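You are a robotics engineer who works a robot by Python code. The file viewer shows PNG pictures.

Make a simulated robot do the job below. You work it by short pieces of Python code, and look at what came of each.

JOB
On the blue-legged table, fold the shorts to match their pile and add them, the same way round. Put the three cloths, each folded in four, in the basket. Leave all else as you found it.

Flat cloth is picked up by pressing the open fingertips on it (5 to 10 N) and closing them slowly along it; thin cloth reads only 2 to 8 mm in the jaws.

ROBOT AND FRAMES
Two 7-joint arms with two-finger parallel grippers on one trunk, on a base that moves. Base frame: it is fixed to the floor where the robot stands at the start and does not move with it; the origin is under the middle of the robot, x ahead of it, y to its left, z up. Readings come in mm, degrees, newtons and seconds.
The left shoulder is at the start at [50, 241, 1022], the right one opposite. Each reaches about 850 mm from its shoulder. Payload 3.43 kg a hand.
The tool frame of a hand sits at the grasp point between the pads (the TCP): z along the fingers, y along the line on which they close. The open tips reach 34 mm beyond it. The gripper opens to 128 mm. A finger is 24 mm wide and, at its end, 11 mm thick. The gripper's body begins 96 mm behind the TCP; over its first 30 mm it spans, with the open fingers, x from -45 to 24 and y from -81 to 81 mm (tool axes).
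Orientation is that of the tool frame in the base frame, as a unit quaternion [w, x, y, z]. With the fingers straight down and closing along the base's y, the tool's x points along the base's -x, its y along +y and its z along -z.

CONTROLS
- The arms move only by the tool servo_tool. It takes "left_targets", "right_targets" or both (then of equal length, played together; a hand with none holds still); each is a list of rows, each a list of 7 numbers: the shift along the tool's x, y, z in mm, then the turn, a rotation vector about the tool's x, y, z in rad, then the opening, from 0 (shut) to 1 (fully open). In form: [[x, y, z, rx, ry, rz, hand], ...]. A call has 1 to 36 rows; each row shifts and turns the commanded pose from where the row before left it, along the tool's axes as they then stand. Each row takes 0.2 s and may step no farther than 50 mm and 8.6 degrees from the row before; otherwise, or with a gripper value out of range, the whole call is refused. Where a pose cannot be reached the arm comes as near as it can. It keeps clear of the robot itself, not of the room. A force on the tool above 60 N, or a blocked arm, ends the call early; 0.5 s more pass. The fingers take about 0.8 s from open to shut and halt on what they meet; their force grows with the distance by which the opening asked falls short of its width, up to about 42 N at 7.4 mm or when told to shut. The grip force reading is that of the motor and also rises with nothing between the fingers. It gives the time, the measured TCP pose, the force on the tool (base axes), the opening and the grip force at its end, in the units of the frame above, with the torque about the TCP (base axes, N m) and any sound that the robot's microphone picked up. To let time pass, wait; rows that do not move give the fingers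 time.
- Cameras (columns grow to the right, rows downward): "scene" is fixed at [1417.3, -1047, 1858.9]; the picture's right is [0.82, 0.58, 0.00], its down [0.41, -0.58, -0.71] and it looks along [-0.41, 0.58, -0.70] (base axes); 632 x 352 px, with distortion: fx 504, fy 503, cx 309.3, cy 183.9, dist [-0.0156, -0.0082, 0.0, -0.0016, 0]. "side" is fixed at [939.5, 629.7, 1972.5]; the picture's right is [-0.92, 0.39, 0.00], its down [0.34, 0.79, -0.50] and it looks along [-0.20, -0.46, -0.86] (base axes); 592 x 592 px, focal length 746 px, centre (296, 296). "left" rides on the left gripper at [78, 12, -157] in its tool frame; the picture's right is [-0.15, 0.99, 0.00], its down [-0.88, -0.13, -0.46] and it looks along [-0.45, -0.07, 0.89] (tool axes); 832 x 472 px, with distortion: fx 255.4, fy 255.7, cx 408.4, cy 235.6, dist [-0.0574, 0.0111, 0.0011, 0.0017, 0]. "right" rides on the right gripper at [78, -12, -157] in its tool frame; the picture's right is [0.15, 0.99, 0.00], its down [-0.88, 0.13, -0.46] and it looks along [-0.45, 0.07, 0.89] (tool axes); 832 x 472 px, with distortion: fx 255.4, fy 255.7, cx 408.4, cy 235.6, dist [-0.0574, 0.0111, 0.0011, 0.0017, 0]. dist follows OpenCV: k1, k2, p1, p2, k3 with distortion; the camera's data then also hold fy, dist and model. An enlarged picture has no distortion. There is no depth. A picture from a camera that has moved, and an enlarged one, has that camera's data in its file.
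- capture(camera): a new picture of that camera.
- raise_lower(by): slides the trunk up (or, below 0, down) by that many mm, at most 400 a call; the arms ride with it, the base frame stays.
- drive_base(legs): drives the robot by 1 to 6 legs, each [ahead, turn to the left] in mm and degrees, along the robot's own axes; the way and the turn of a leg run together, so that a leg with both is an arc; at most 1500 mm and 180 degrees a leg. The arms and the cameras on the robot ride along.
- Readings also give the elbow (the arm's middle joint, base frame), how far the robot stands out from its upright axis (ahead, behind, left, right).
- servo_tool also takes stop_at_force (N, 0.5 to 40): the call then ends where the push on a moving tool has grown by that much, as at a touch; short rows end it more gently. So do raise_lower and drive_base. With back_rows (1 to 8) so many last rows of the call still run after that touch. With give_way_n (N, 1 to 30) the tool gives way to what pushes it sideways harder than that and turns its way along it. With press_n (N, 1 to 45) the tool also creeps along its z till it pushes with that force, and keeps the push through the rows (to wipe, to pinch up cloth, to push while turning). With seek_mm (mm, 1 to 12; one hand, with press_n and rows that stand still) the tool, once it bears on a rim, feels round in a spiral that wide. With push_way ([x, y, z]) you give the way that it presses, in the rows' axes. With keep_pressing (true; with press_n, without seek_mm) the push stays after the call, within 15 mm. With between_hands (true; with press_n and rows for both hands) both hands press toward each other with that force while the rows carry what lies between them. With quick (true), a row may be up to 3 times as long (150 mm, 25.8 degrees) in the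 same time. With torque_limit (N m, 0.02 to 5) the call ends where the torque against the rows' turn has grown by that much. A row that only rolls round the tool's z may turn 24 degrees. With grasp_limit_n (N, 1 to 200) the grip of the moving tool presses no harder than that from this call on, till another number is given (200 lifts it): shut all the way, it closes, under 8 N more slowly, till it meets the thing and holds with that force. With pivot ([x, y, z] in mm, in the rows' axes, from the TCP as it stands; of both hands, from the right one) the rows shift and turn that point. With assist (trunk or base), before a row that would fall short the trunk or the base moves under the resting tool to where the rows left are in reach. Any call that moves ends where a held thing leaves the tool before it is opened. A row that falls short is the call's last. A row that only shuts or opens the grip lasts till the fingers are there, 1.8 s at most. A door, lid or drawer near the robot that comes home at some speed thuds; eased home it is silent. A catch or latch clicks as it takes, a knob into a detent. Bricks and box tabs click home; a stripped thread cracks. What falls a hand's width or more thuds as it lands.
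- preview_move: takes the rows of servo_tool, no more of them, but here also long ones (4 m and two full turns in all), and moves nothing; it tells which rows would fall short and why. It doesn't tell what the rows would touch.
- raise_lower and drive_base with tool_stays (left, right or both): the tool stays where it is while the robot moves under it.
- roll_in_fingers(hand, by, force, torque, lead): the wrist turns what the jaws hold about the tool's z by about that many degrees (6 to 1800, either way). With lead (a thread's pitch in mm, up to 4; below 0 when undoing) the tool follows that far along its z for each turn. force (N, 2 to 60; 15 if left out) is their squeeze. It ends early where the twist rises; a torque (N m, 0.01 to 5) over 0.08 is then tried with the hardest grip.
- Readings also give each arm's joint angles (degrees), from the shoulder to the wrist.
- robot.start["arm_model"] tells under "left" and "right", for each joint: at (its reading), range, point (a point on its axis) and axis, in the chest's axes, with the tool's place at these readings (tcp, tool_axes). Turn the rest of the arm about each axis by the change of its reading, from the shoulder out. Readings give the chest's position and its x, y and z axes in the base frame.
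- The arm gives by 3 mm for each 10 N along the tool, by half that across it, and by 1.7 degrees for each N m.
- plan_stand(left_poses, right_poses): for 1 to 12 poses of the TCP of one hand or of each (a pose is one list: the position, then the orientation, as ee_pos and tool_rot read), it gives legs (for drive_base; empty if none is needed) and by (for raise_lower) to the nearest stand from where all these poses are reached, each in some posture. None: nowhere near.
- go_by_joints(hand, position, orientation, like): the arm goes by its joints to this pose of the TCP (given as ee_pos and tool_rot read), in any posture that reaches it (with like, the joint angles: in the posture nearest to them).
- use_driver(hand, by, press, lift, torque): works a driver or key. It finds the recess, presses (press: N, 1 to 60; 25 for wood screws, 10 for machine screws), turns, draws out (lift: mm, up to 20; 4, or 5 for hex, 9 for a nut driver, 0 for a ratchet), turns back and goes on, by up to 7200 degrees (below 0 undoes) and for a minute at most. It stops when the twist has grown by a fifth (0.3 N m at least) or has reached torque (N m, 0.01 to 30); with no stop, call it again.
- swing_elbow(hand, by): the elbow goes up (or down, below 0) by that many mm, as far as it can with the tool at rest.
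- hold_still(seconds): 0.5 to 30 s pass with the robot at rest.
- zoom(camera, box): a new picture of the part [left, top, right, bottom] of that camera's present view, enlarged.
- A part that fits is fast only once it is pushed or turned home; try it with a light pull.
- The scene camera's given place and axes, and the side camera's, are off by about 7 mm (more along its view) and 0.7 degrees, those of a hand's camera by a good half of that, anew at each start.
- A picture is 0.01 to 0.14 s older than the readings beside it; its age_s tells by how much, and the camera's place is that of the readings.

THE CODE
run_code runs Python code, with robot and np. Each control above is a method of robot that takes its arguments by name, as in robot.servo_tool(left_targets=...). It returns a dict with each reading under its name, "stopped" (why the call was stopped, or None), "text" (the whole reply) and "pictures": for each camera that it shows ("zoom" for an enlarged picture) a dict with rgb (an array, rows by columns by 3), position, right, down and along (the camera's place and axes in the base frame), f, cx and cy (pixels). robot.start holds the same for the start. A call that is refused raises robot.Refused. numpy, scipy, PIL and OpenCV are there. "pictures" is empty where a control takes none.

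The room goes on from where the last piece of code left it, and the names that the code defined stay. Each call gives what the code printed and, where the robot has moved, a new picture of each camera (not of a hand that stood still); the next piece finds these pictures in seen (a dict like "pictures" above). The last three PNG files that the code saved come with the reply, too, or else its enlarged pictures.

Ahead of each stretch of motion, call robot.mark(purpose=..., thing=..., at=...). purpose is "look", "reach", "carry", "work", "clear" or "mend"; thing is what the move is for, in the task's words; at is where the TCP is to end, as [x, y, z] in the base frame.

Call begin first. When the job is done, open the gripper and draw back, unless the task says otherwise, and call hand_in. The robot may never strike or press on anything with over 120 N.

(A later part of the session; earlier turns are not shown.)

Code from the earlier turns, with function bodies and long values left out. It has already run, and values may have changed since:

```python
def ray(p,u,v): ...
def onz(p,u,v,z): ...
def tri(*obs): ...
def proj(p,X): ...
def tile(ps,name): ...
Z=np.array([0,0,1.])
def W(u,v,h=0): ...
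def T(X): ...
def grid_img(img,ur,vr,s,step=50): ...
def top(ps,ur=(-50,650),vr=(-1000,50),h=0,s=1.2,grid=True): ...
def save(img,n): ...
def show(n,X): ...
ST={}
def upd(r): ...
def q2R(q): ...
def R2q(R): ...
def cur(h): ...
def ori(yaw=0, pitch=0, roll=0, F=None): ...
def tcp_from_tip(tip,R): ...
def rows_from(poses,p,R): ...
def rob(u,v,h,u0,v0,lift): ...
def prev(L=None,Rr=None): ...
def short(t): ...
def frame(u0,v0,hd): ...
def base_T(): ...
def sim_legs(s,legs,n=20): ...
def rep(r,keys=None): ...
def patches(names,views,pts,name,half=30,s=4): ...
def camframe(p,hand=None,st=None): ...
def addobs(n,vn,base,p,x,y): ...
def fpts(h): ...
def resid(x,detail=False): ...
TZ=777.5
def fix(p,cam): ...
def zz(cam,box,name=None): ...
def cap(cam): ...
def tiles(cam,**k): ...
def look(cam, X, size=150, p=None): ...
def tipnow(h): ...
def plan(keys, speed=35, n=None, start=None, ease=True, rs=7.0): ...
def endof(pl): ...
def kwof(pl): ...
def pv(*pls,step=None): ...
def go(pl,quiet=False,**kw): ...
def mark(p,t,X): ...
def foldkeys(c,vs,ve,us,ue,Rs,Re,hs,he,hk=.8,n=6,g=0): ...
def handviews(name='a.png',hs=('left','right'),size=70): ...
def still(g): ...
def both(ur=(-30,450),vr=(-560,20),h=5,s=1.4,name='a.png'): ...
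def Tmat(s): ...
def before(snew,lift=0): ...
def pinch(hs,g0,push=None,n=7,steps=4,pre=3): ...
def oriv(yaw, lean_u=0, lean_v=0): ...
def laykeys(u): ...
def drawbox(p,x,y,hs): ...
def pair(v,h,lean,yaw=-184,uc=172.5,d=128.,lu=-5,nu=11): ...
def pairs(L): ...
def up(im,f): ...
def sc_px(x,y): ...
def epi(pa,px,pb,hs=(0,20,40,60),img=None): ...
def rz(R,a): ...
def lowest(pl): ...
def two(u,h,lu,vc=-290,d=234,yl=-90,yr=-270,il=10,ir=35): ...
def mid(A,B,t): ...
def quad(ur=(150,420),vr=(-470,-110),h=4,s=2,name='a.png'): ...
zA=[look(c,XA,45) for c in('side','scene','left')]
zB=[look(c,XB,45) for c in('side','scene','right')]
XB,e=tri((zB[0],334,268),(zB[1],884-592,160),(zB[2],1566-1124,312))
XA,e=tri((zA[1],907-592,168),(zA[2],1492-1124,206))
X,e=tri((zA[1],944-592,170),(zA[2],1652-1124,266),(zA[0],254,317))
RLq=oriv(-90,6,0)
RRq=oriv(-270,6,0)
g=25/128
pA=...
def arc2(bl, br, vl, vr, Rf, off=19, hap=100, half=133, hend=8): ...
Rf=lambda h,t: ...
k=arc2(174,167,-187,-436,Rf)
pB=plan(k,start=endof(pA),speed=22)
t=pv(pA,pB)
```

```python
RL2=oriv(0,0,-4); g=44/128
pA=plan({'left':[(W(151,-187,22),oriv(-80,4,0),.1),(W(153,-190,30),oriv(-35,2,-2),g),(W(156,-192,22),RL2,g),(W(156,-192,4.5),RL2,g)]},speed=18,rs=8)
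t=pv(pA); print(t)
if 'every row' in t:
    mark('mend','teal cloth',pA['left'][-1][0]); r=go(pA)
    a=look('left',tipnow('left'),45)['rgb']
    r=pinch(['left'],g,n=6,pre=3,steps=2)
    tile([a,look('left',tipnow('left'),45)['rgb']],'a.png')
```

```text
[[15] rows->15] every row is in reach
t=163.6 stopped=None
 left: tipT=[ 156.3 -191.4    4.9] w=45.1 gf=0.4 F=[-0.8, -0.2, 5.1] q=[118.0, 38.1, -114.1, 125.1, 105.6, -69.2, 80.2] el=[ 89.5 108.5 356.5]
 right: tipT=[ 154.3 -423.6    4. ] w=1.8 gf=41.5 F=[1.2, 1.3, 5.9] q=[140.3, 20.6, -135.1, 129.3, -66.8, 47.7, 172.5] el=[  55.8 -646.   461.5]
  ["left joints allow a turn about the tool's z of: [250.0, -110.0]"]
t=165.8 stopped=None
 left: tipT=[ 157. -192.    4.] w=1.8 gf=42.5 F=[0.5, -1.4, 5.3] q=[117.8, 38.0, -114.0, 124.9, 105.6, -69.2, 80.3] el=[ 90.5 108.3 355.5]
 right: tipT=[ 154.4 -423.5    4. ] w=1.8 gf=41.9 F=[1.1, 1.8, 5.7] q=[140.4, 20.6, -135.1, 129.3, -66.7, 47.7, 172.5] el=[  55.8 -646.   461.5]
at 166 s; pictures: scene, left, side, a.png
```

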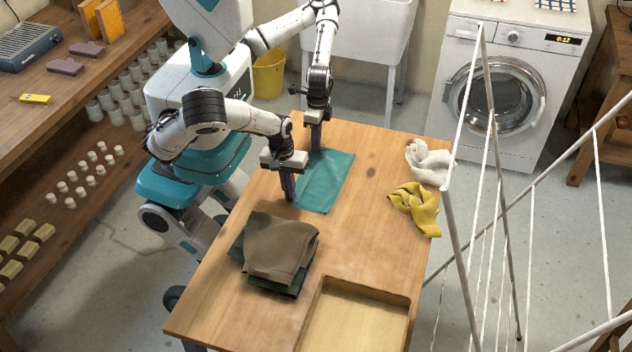

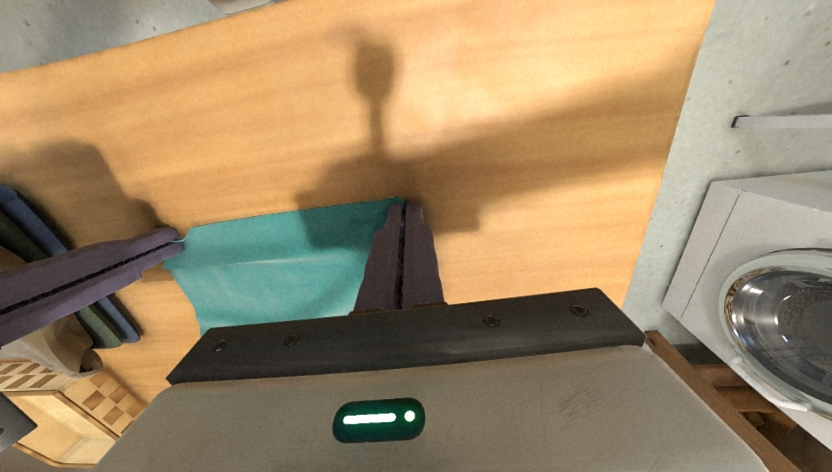

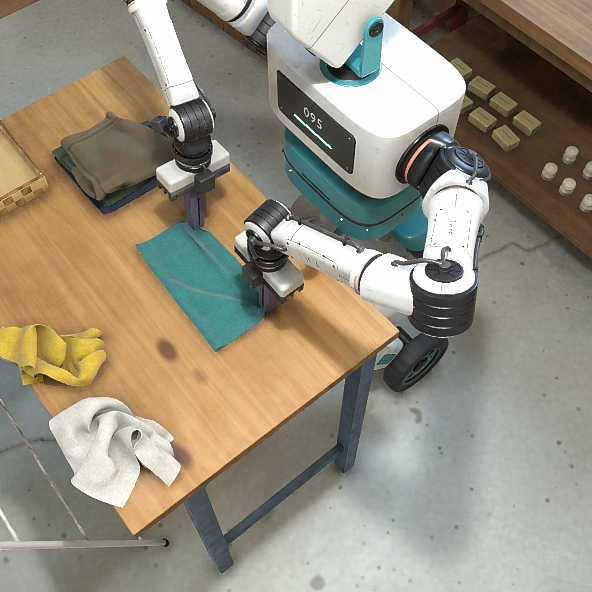

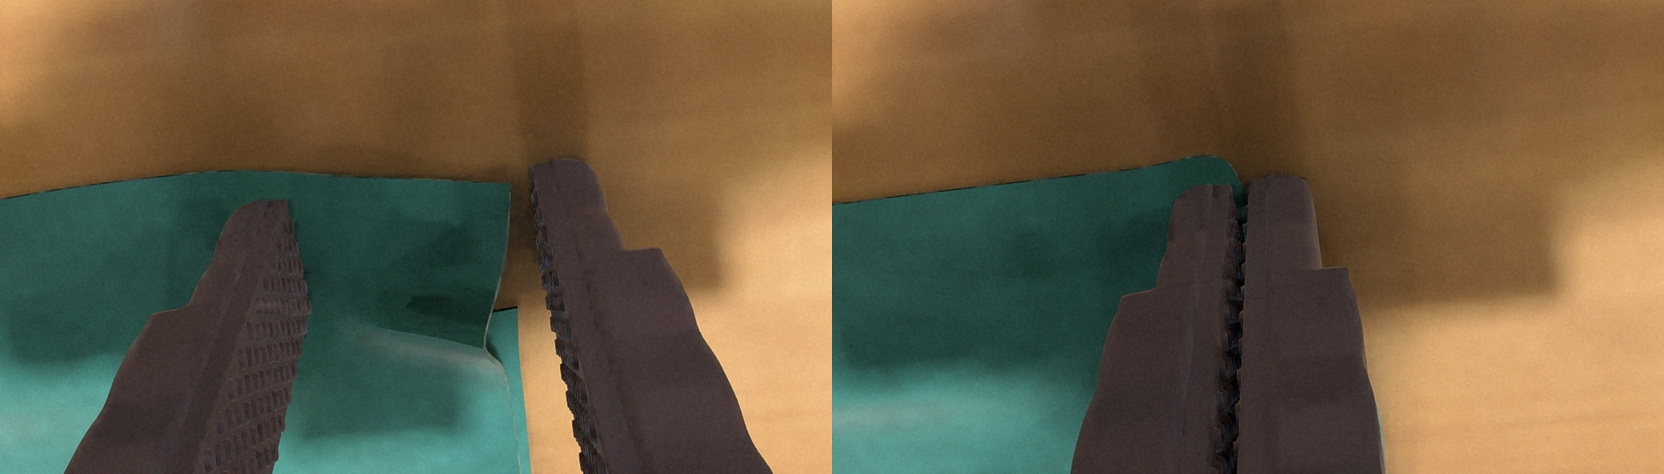

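```python
Rf=lambda h,t: oriv(0,5+15*t,-8) if h=='left' else oriv(-262,5+20*t,8)
k={'left':[(W(190,-204,70),oriv(0,3,-6),0),(W(270,-213,112),Rf('left',0),0),(W(345,-214,94),Rf('left',0),0)],
   'right':[(W(188,-432,70),oriv(-266,6,4),0),(W(265,-439,115),Rf('right',0),0),(W(338,-439,100),Rf('right',0),0)]}
pB=plan(k,speed=22); t=pv(pB); print(t)
if 'every row' in t:
    mark('work','teal cloth',W(186,-439,42)); r=go(pB); quad(ur=(130,400),vr=(-490,-130),h=2)
```

```text
[[14] rows->14] every row is in reach
t=169.2 stopped=None
 left: tipT=[ 344.8 -213.8   90.5] w=1.8 gf=42.0 F=[-0.5, 0.0, -0.9] q=[115.1, 25.8, -107.3, 81.6, 113.9, -78.6, 52.3] el=[122.9  48.6 359.5]
 right: tipT=[ 338.1 -440.6   97.5] w=1.8 gf=42.0 F=[0.8, 1.5, 0.6] q=[128.0, 26.0, -125.8, 84.6, -52.0, 69.9, 125.9] el=[  89.  -671.4  409.5]
  ["left joints allow a turn about the tool's z of: [220.0, -140.0]", "right joints allow a turn about the tool's z of: [60.0, -300.0]"]
at 169 s; pictures: scene, right, left, side, a.png
```

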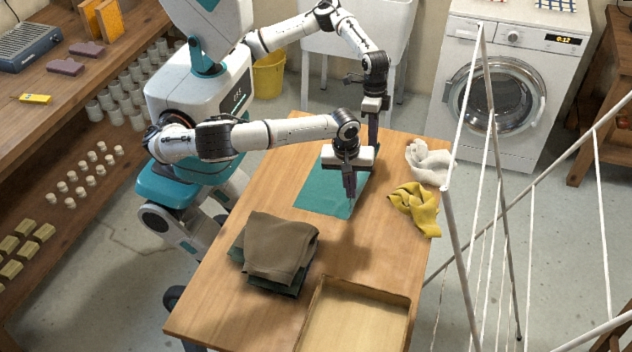

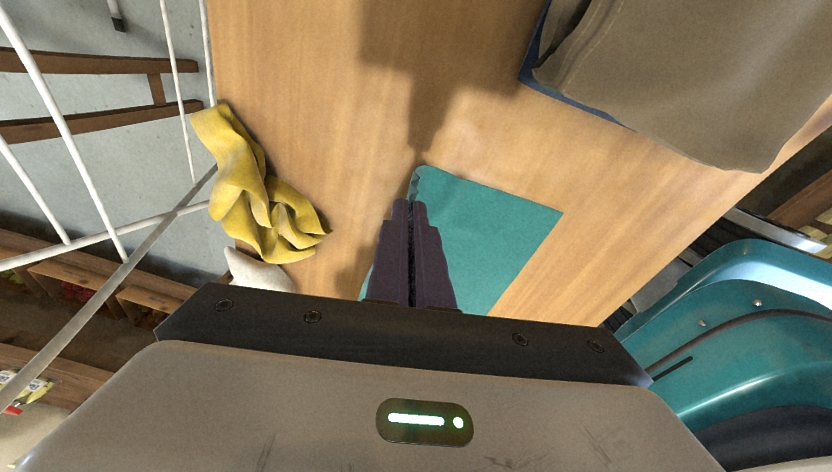

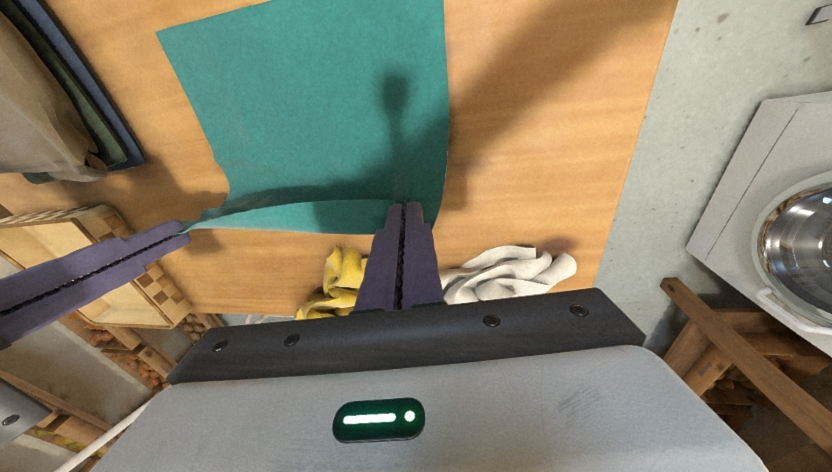

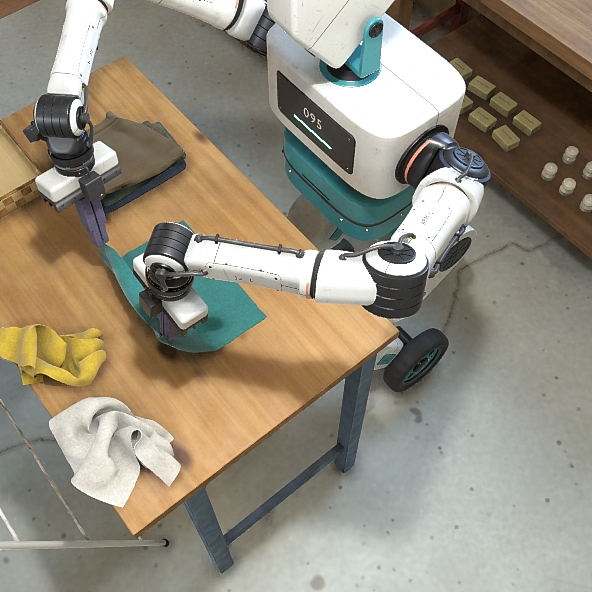

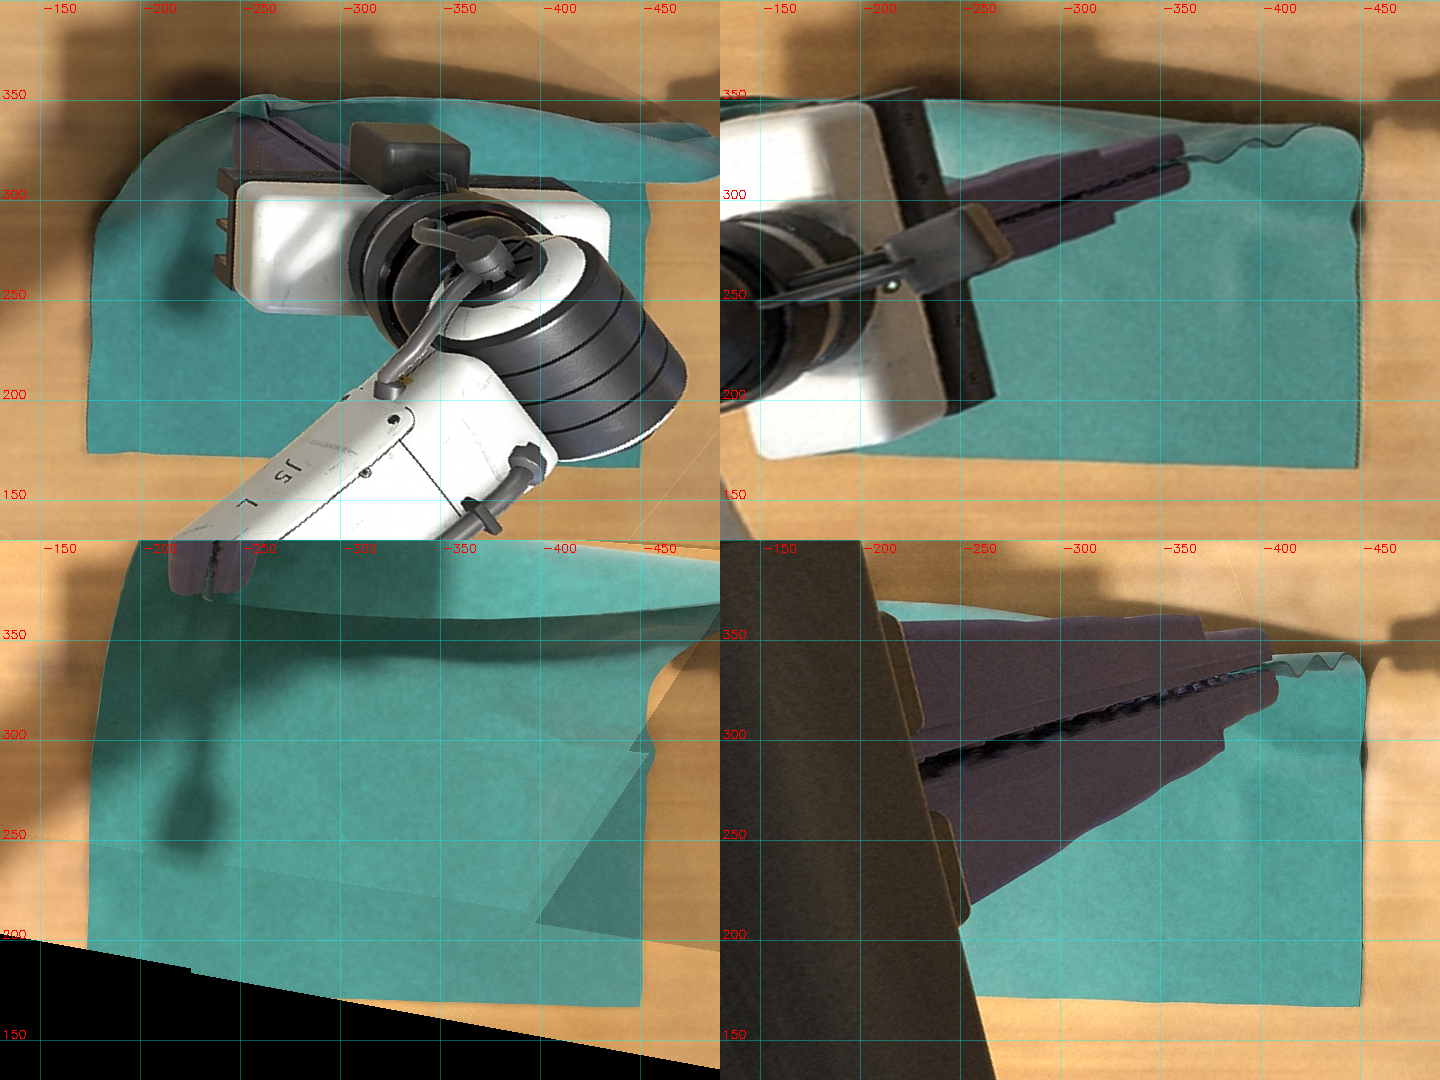

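```python
k={'left':[(W(305,-214,98),Rf('left',.2),0),(W(255,-214,82),Rf('left',.55),0),(W(210,-214,45),Rf('left',.85),0),(W(189,-214,12),Rf('left',1),0)],
   'right':[(W(299,-440,102),Rf('right',.2),0),(W(249,-440,85),Rf('right',.55),0),(W(204,-439,46),Rf('right',.85),0),(W(184,-438,11),Rf('right',1),0)]}
pB=plan(k,speed=22); t=pv(pB); print(t)
if 'every row' in t:
    r=go(pB); quad(ur=(130,400),vr=(-490,-130),h=4)
```

```text
[[11] rows->11] every row is in reach
t=173.1 stopped=None
 left: tipT=[ 188.1 -214.1   13.1] w=1.8 gf=41.9 F=[0.4, 0.3, 0.5] q=[121.8, 36.5, -116.4, 136.3, 81.6, -62.5, 102.4] el=[ 85.3 101.4 372.5]
 right: tipT=[ 183.8 -437.1   11.7] w=1.8 gf=41.8 F=[0.6, 1.7, 0.3] q=[69.4, 45.8, -66.2, 143.7, -117.1, 99.5, 172.2] el=[  74.2 -759.9  169.5]
  ["left joints allow a turn about the tool's z of: [270.0, -70.0]", "right joints allow a turn about the tool's z of: [10.0, -360.0]"]
at 173 s; pictures: scene, right, left, side, a.png
```

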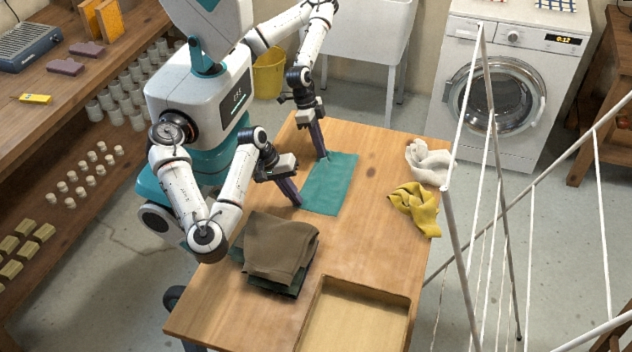

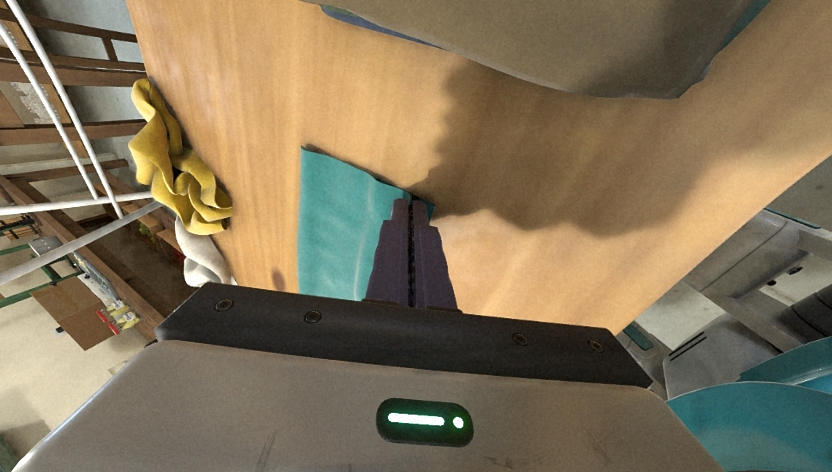

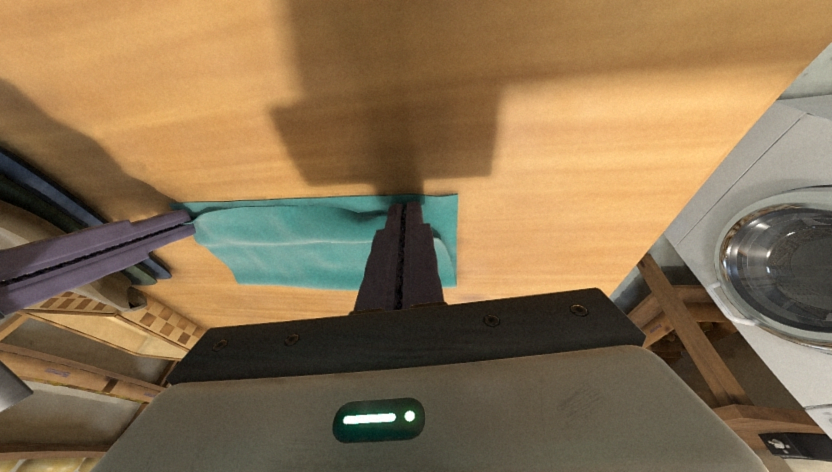

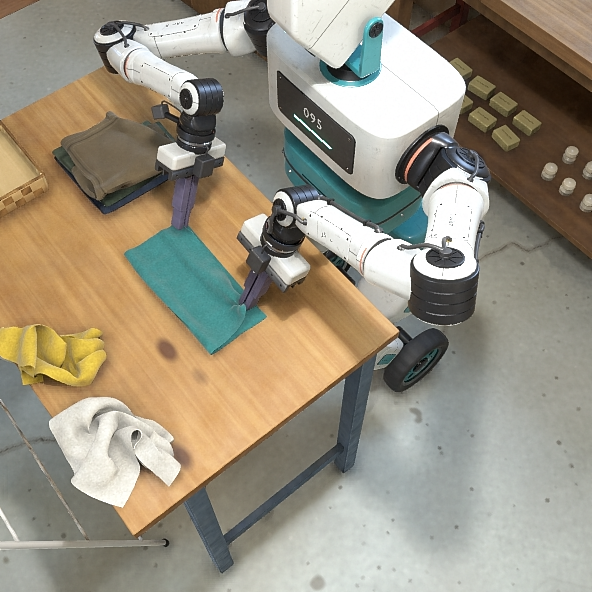

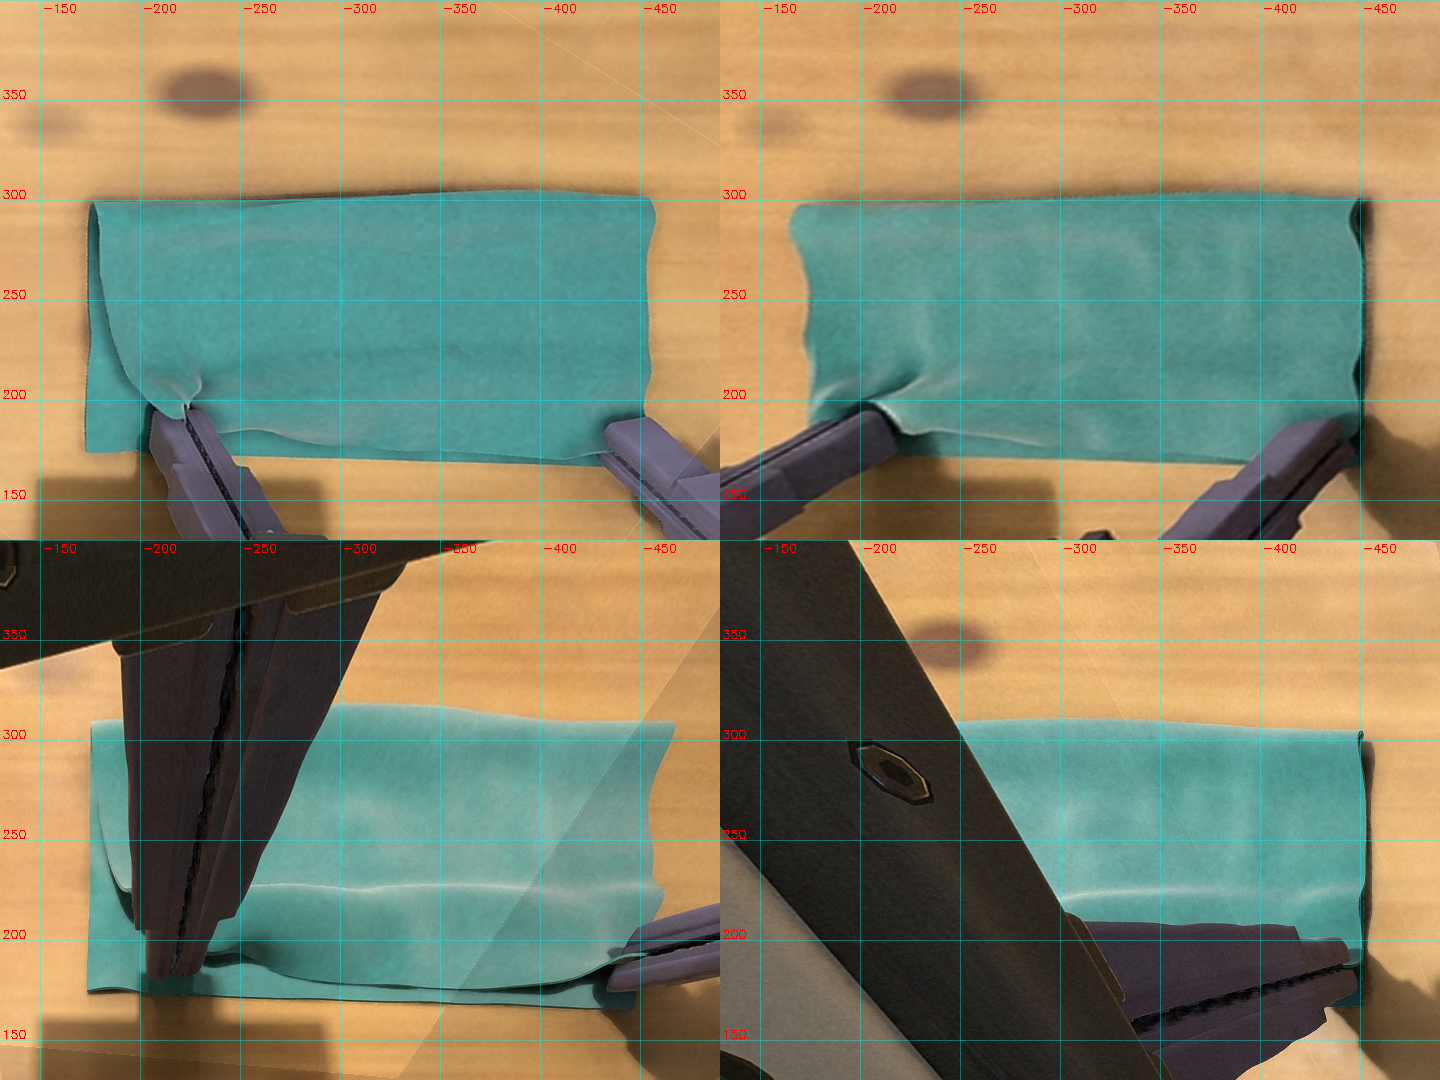

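```python
g=16/128; gP=60/128
p0={h:[(*cur(h)[:2],g)] for h in('left','right')}
st={h:(tipnow(h),cur(h)[1],g) for h in p0}
p1=plan({'left':[(W(186,-190,13),Rf('left',1),g),(W(184,-168,20),Rf('left',.9),g),(W(195,-140,70),oriv(0,15,-5),g)],
         'right':[(W(172,-438,13),oriv(-256,20,8),g),(W(162,-438,22),oriv(-250,14,8),g),(W(175,-425,65),oriv(-235,8,8),g)]},start=st,speed=15)
p2=plan({'left':[(W(270,-60,150),oriv(0,20,0),.25)],'right':[(W(236,-312,55),oriv(-180,0,0),gP)]},start=endof(p1),speed=30)
pl={h:p0[h]+p1[h]+p2[h] for h in p0}
t=pv(pl); print(t)
if 'every row' in t:
    mark('clear','teal cloth',pl['right'][-1][0]); r=go(pl); quad(ur=(130,400),vr=(-490,-130),h=4)
```

```text
[[22] rows->22] every row is in reach
t=178.5 stopped=None
 left: tipT=[269.7 -59.9 150.3] w=32.9 gf=0.1 F=[-0.1, 0.4, -0.9] q=[137.0, 55.7, -114.2, 116.3, 102.5, -82.4, 57.0] el=[ -3.6 177.9 375.5]
 right: tipT=[ 235.7 -312.8   55.9] w=58.8 gf=0.0 F=[-0.2, 2.6, 0.4] q=[93.9, 12.6, -79.6, 91.8, -85.9, 100.9, 79.8] el=[ 162.5 -599.3  266.4]
  ["left joints allow a turn about the tool's z of: [230.0, -120.0]", "right joints allow a turn about the tool's z of: [90.0, -250.0]"]
at 179 s; pictures: scene, right, left, side, a.png
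```

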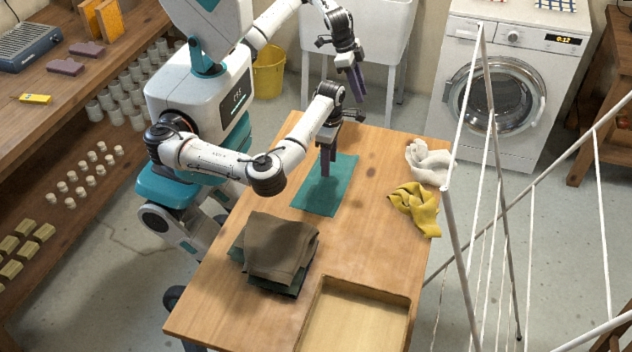

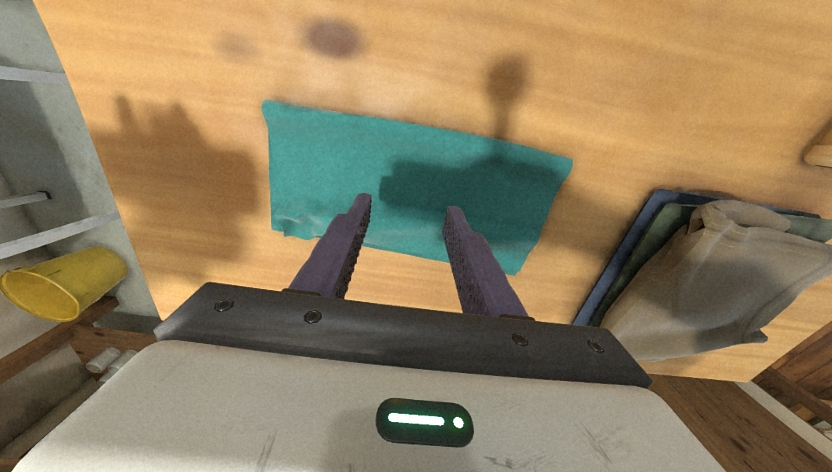

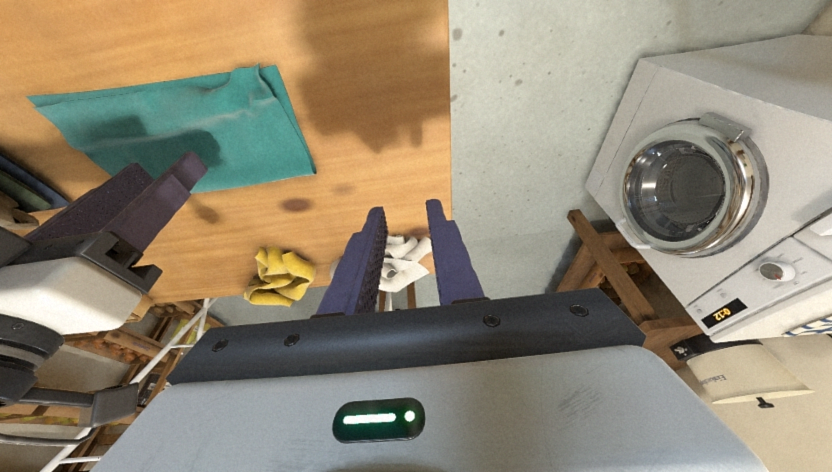

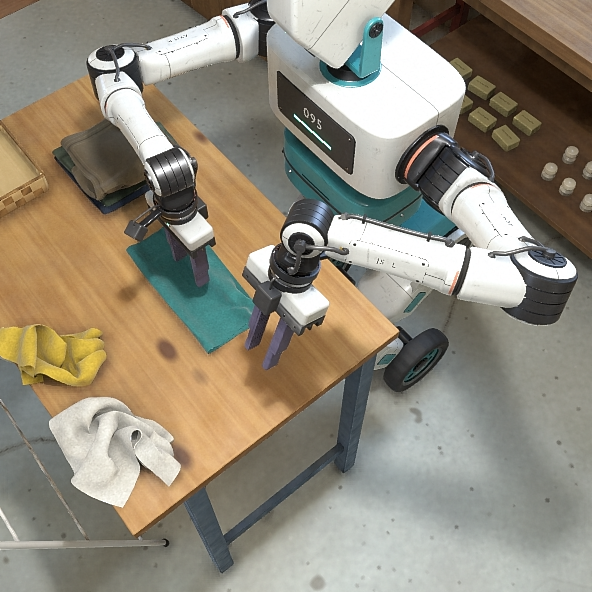

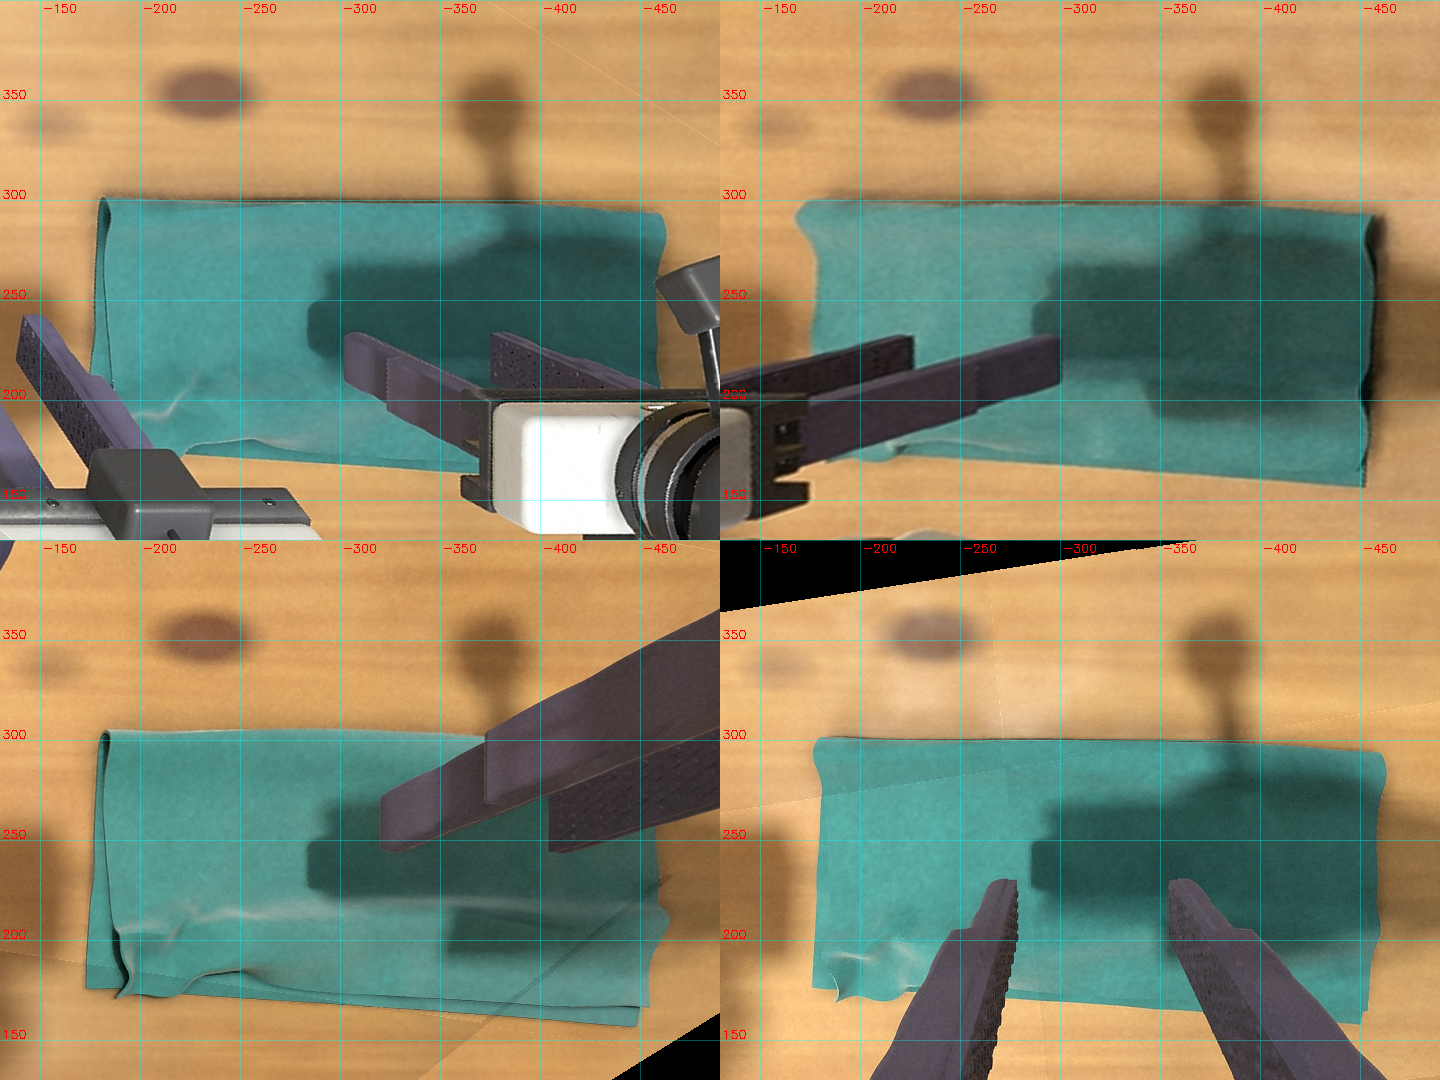

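```python
def f1pick(u,v,yaw,thing,w=56):
    R=oriv(yaw); g=w/128
    p=plan({'right':[(W(u,v,7.5),R,g)]},speed=18); mark('reach',thing,p['right'][-1][0]); go(p,quiet=True)
    r=pinch(['right'],g,n=7,pre=3,steps=3)
    if r['stopped'] or ST['right_width']>9: r=rep(robot.servo_tool(right_targets=[still(0)]))
    return r
def tobasket(yaw0,hb=0,vb=-793,ub=480):
    t=T(tipnow('right'))
    return plan({'right':[(W(t[0]+5,t[1]-8,110),oriv(yaw0+3),0),(W(t[0]+70,t[1]-130,195),oriv(yaw0*.7-27,12),0),(W(420,-660,205),oriv(-105,30),0),(W(ub,vb,175+hb),oriv(-90,42),0)]},speed=30,rs=6)
r=f1pick(233,-316,-182.5,'teal cloth')
a=look('right',tipnow('right'),100)['rgb']
pC=tobasket(-182.5); 
pD=plan({'right':[(W(490,-793,122),oriv(-90,45),0),(W(450,-793,92),oriv(-90,45),0),(W(402,-793,24),oriv(-90,40),0)]},start=endof(pC))
t=pv(pC,pD); print(t,lowest(pD))
save(a,'a.png')
```

```text
["right joints allow a turn about the tool's z of: [90.0, -250.0]"]
t=183.2 stopped=None
 left: tipT=[269.2 -60.  150.2] w=32.9 gf=0.2 F=[-0.3, 0.3, -0.7] q=[137.0, 55.7, -114.2, 116.3, 102.5, -82.4, 57.1] el=[ -3.6 177.9 375.5]
 right: tipT=[ 233.1 -315.8    4.4] w=3.1 gf=42.3 F=[0.3, 2.3, 7.1] q=[89.1, 14.0, -83.3, 94.6, -90.5, 96.5, 82.8] el=[ 162.4 -606.6  240.5]
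[[25, 8] rows->33] every row is in reach {'right': 72}
at 183 s; pictures: scene, right, side, a.png
```

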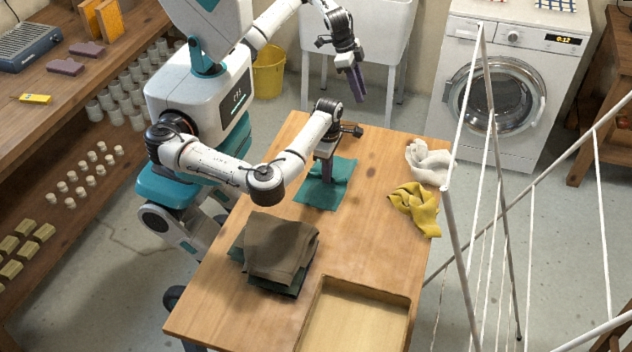

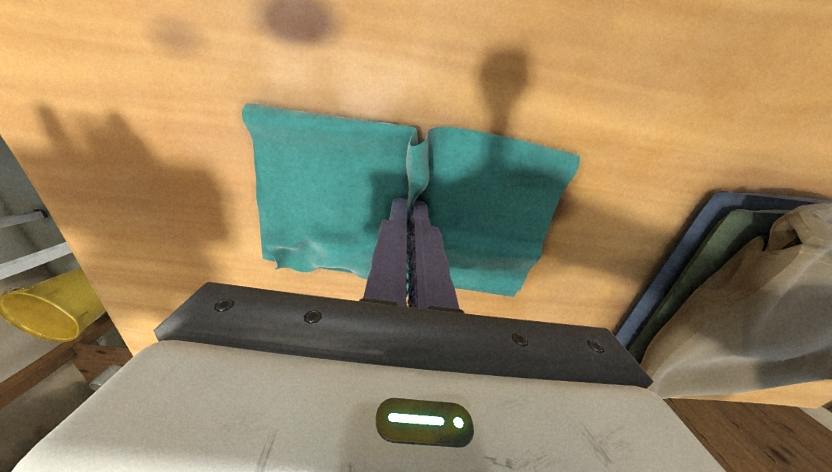

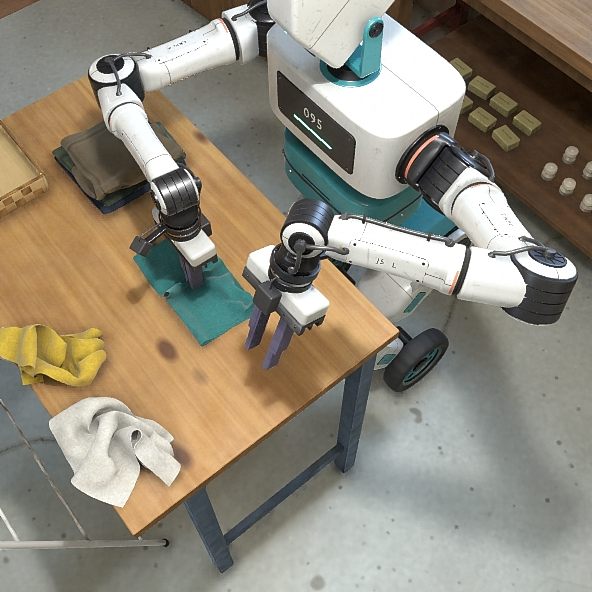

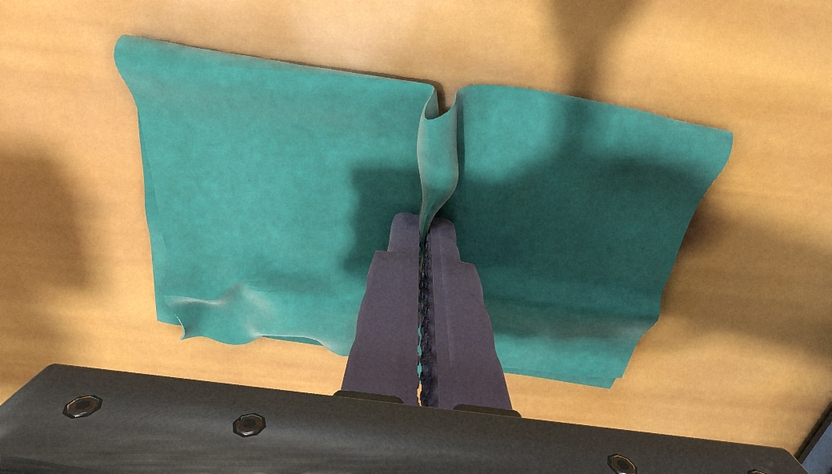

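```python
mark('carry','teal cloth',tcp_from_tip(W(402,-793,24),oriv(-90,40))); r=go(pC)
X=tipnow('right')-60*Z
zr=look('right',X,110); zc=look('scene',X,130); zl=look('left',X,130)
tile([zr['rgb'],zc['rgb']],'a.png')
```

```text
t=188.7 stopped=None
 left: tipT=[269.6 -59.9 150. ] w=32.9 gf=0.1 F=[-0.7, 0.4, 0.1] q=[137.0, 55.7, -114.3, 116.4, 102.5, -82.4, 57.1] el=[ -3.6 177.9 375.5]
 right: tipT=[ 479.7 -794.   171.6] w=3.1 gf=42.1 F=[-0.5, 2.4, 1.0] q=[101.3, 62.1, -82.1, 70.5, -97.2, 67.2, -81.2] el=[  15.  -815.4  277.5]
  ["right joints allow a turn about the tool's z of: [250.0, -90.0]"]
at 189 s; pictures: scene, right, side, a.png
```

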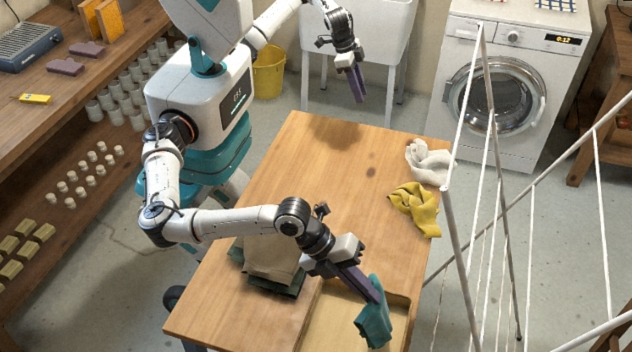

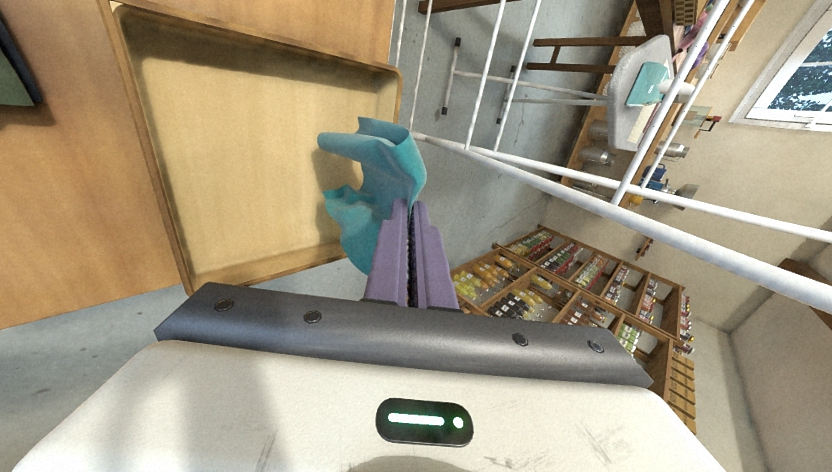

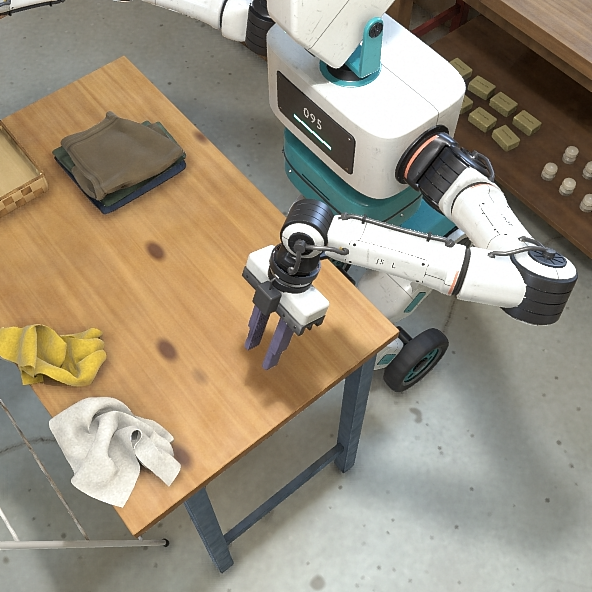

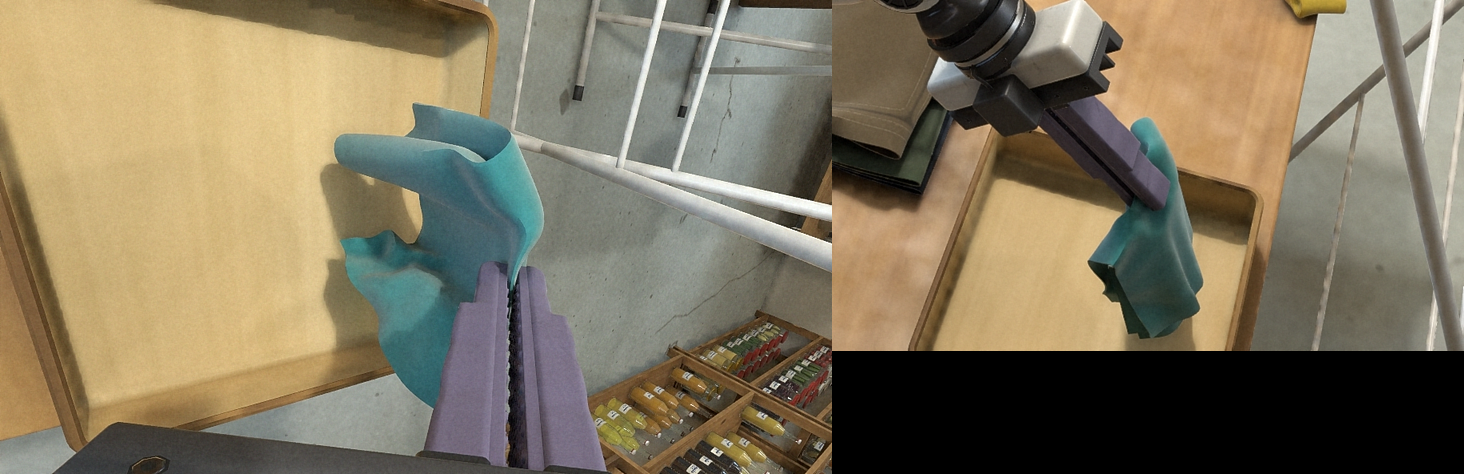

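```python
for u,v,h,l in[(462,-778,150,15),(462,-778,150,18),(462,-778,150,21)]:
    p=plan({'right':[(W(u,v,h),oriv(-90,l),0)]},speed=20,rs=5); t=pv(p); print(l,t)
    if 'every row' in t: break
r=go(p)
X=tipnow('right')-60*Z
zr=look('right',X,100); zc=look('scene',X,110)
tile([zr['rgb'],zc['rgb']],'a.png')
```

```text
15 [[8] rows->8] every row is in reach
t=191.5 stopped=None
 left: tipT=[269.6 -60.1 150.1] w=32.9 gf=0.0 F=[-0.4, -0.1, 0.1] q=[137.0, 55.7, -114.3, 116.4, 102.5, -82.4, 57.1] el=[ -3.6 177.9 376.5]
 right: tipT=[ 462.7 -777.2  149.5] w=3.1 gf=41.7 F=[-0.5, 3.8, 2.4] q=[106.6, 32.4, -86.1, 21.7, -93.9, 93.2, -101.2] el=[ 116.8 -700.5  321.5]
  ["right joints allow a turn about the tool's z of: [270.0, -70.0]"]
at 192 s; pictures: scene, right, side, a.png
```

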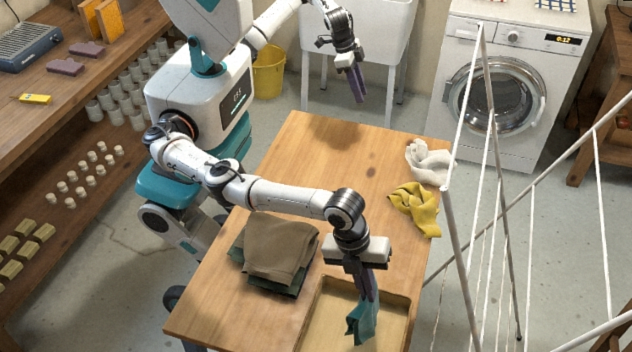

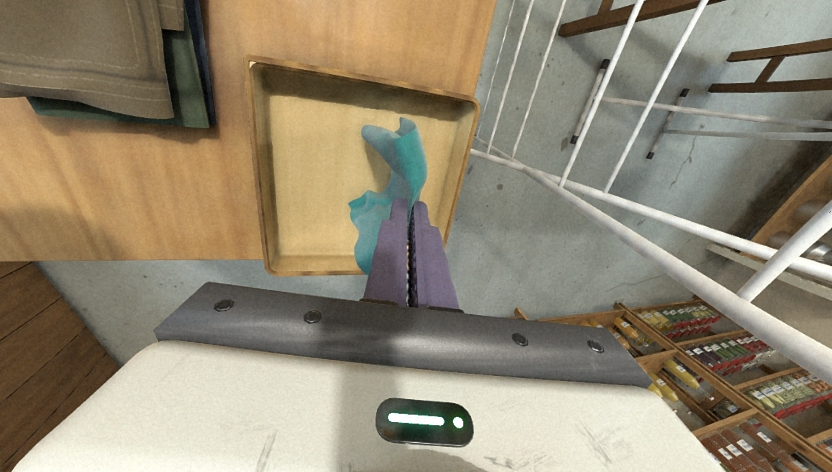

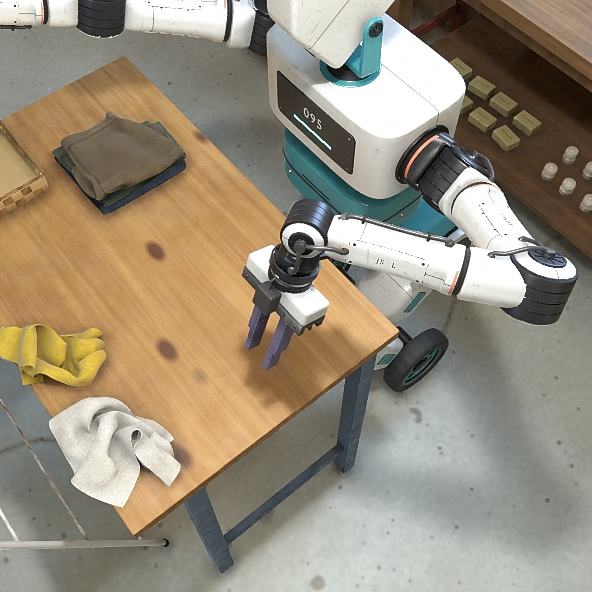

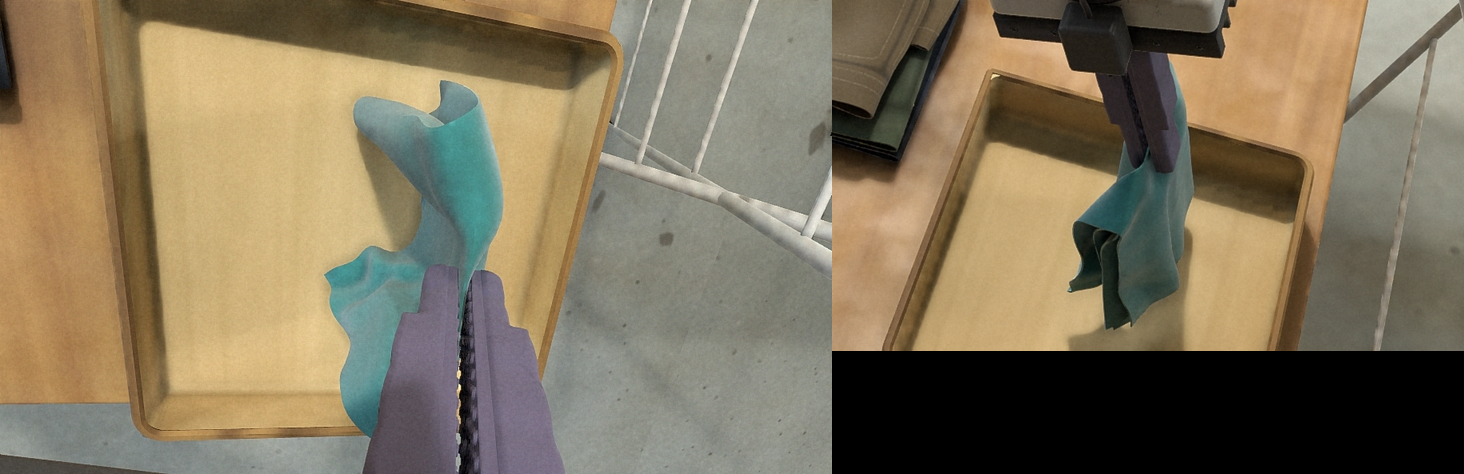

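```python
for y0,y1 in[(0,0),(-10,-3),(-20,-8),(-25,-15)]:
    p1=plan({'right':[(W(440,-820,160),oriv(-50,15,0),0),(W(432,-850,140),oriv(y0,19,0),0)]},speed=20,rs=7)
    p2=plan({'right':[(W(432,-845,112),oriv(y0,16,-5),0),(W(432,-800,85),oriv((y0+y1)/2,8,-22),0),(W(432,-750,24),oriv(y1,0,-38),0)]},start=endof(p1),speed=18)
    print(y0,y1,pv(p1,p2),lowest(p2))
```

```text
0 0 [[15, 11] rows->26] right hand would fall short: row 12, 13, 14, 22, 23, 24, 25, 26 (row 12: joint 7 at its end ; short by 4.0 mm and 5.0 degrees; another posture of the arm reaches the last pose) {'right': 77}
-10 -3 [[14, 11] rows->25] right hand would fall short: row 13 (row 13: joint 7 at its end ; short by 5.0 mm and 4.0 degrees; another posture of the arm reaches the last pose) {'right': 76}
-20 -8 [[13, 11] rows->24] every row is in reach {'right': 75}
-25 -15 [[12, 11] rows->23] every row is in reach {'right': 74}
at 192 s; pictures: scene, side
```

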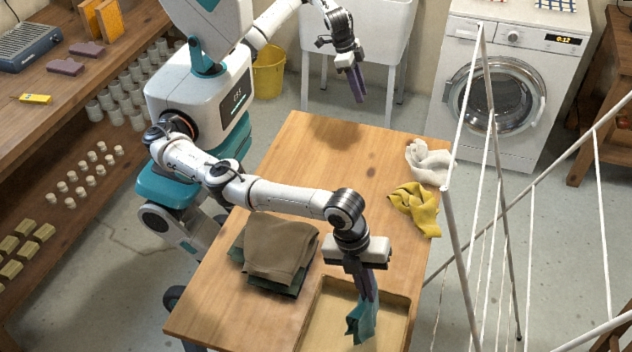

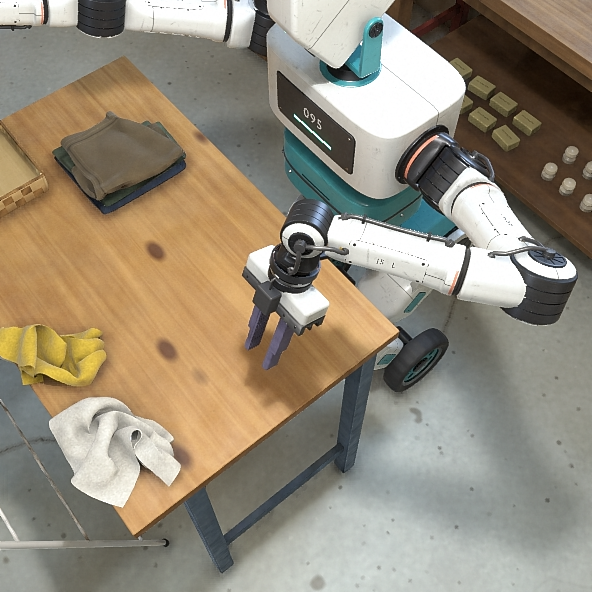

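```python
y0,y1=-15,-6
p1=plan({'right':[(W(445,-815,152),oriv(-50,16,0),0),(W(435,-840,140),oriv(y0,19,0),0)]},speed=20,rs=7)
p2=plan({'right':[(W(435,-838,112),oriv(y0,16,-3),0),(W(435,-800,85),oriv((y0+y1)/2,8,-18),0),(W(435,-748,24),oriv(y1,0,-38),0)]},start=endof(p1),speed=16)
t=pv(p1,p2); print(t)
if 'every row' in t:
    r=go(p1)
    X=tipnow('right')-70*Z
    tile([look('right',X,100)['rgb'],look('scene',X,110)['rgb']],'a.png')
```

```text
[[13, 12] rows->25] every row is in reach
t=195.4 stopped=None
 left: tipT=[269.6 -59.9 150.1] w=32.9 gf=0.0 F=[-0.7, -0.5, -1.0] q=[136.9, 55.7, -114.3, 116.4, 102.4, -82.3, 57.1] el=[ -3.6 177.9 376.5]
 right: tipT=[ 434.3 -838.2  141.3] w=3.1 gf=42.1 F=[1.8, 3.1, -0.3] q=[106.7, 48.5, -88.2, 39.4, -90.9, 88.7, -172.4] el=[  67.3 -769.3  307.5]
  ["right joints allow a turn about the tool's z of: [340.0, 0.0]"]
at 196 s; pictures: scene, right, side, a.png
```

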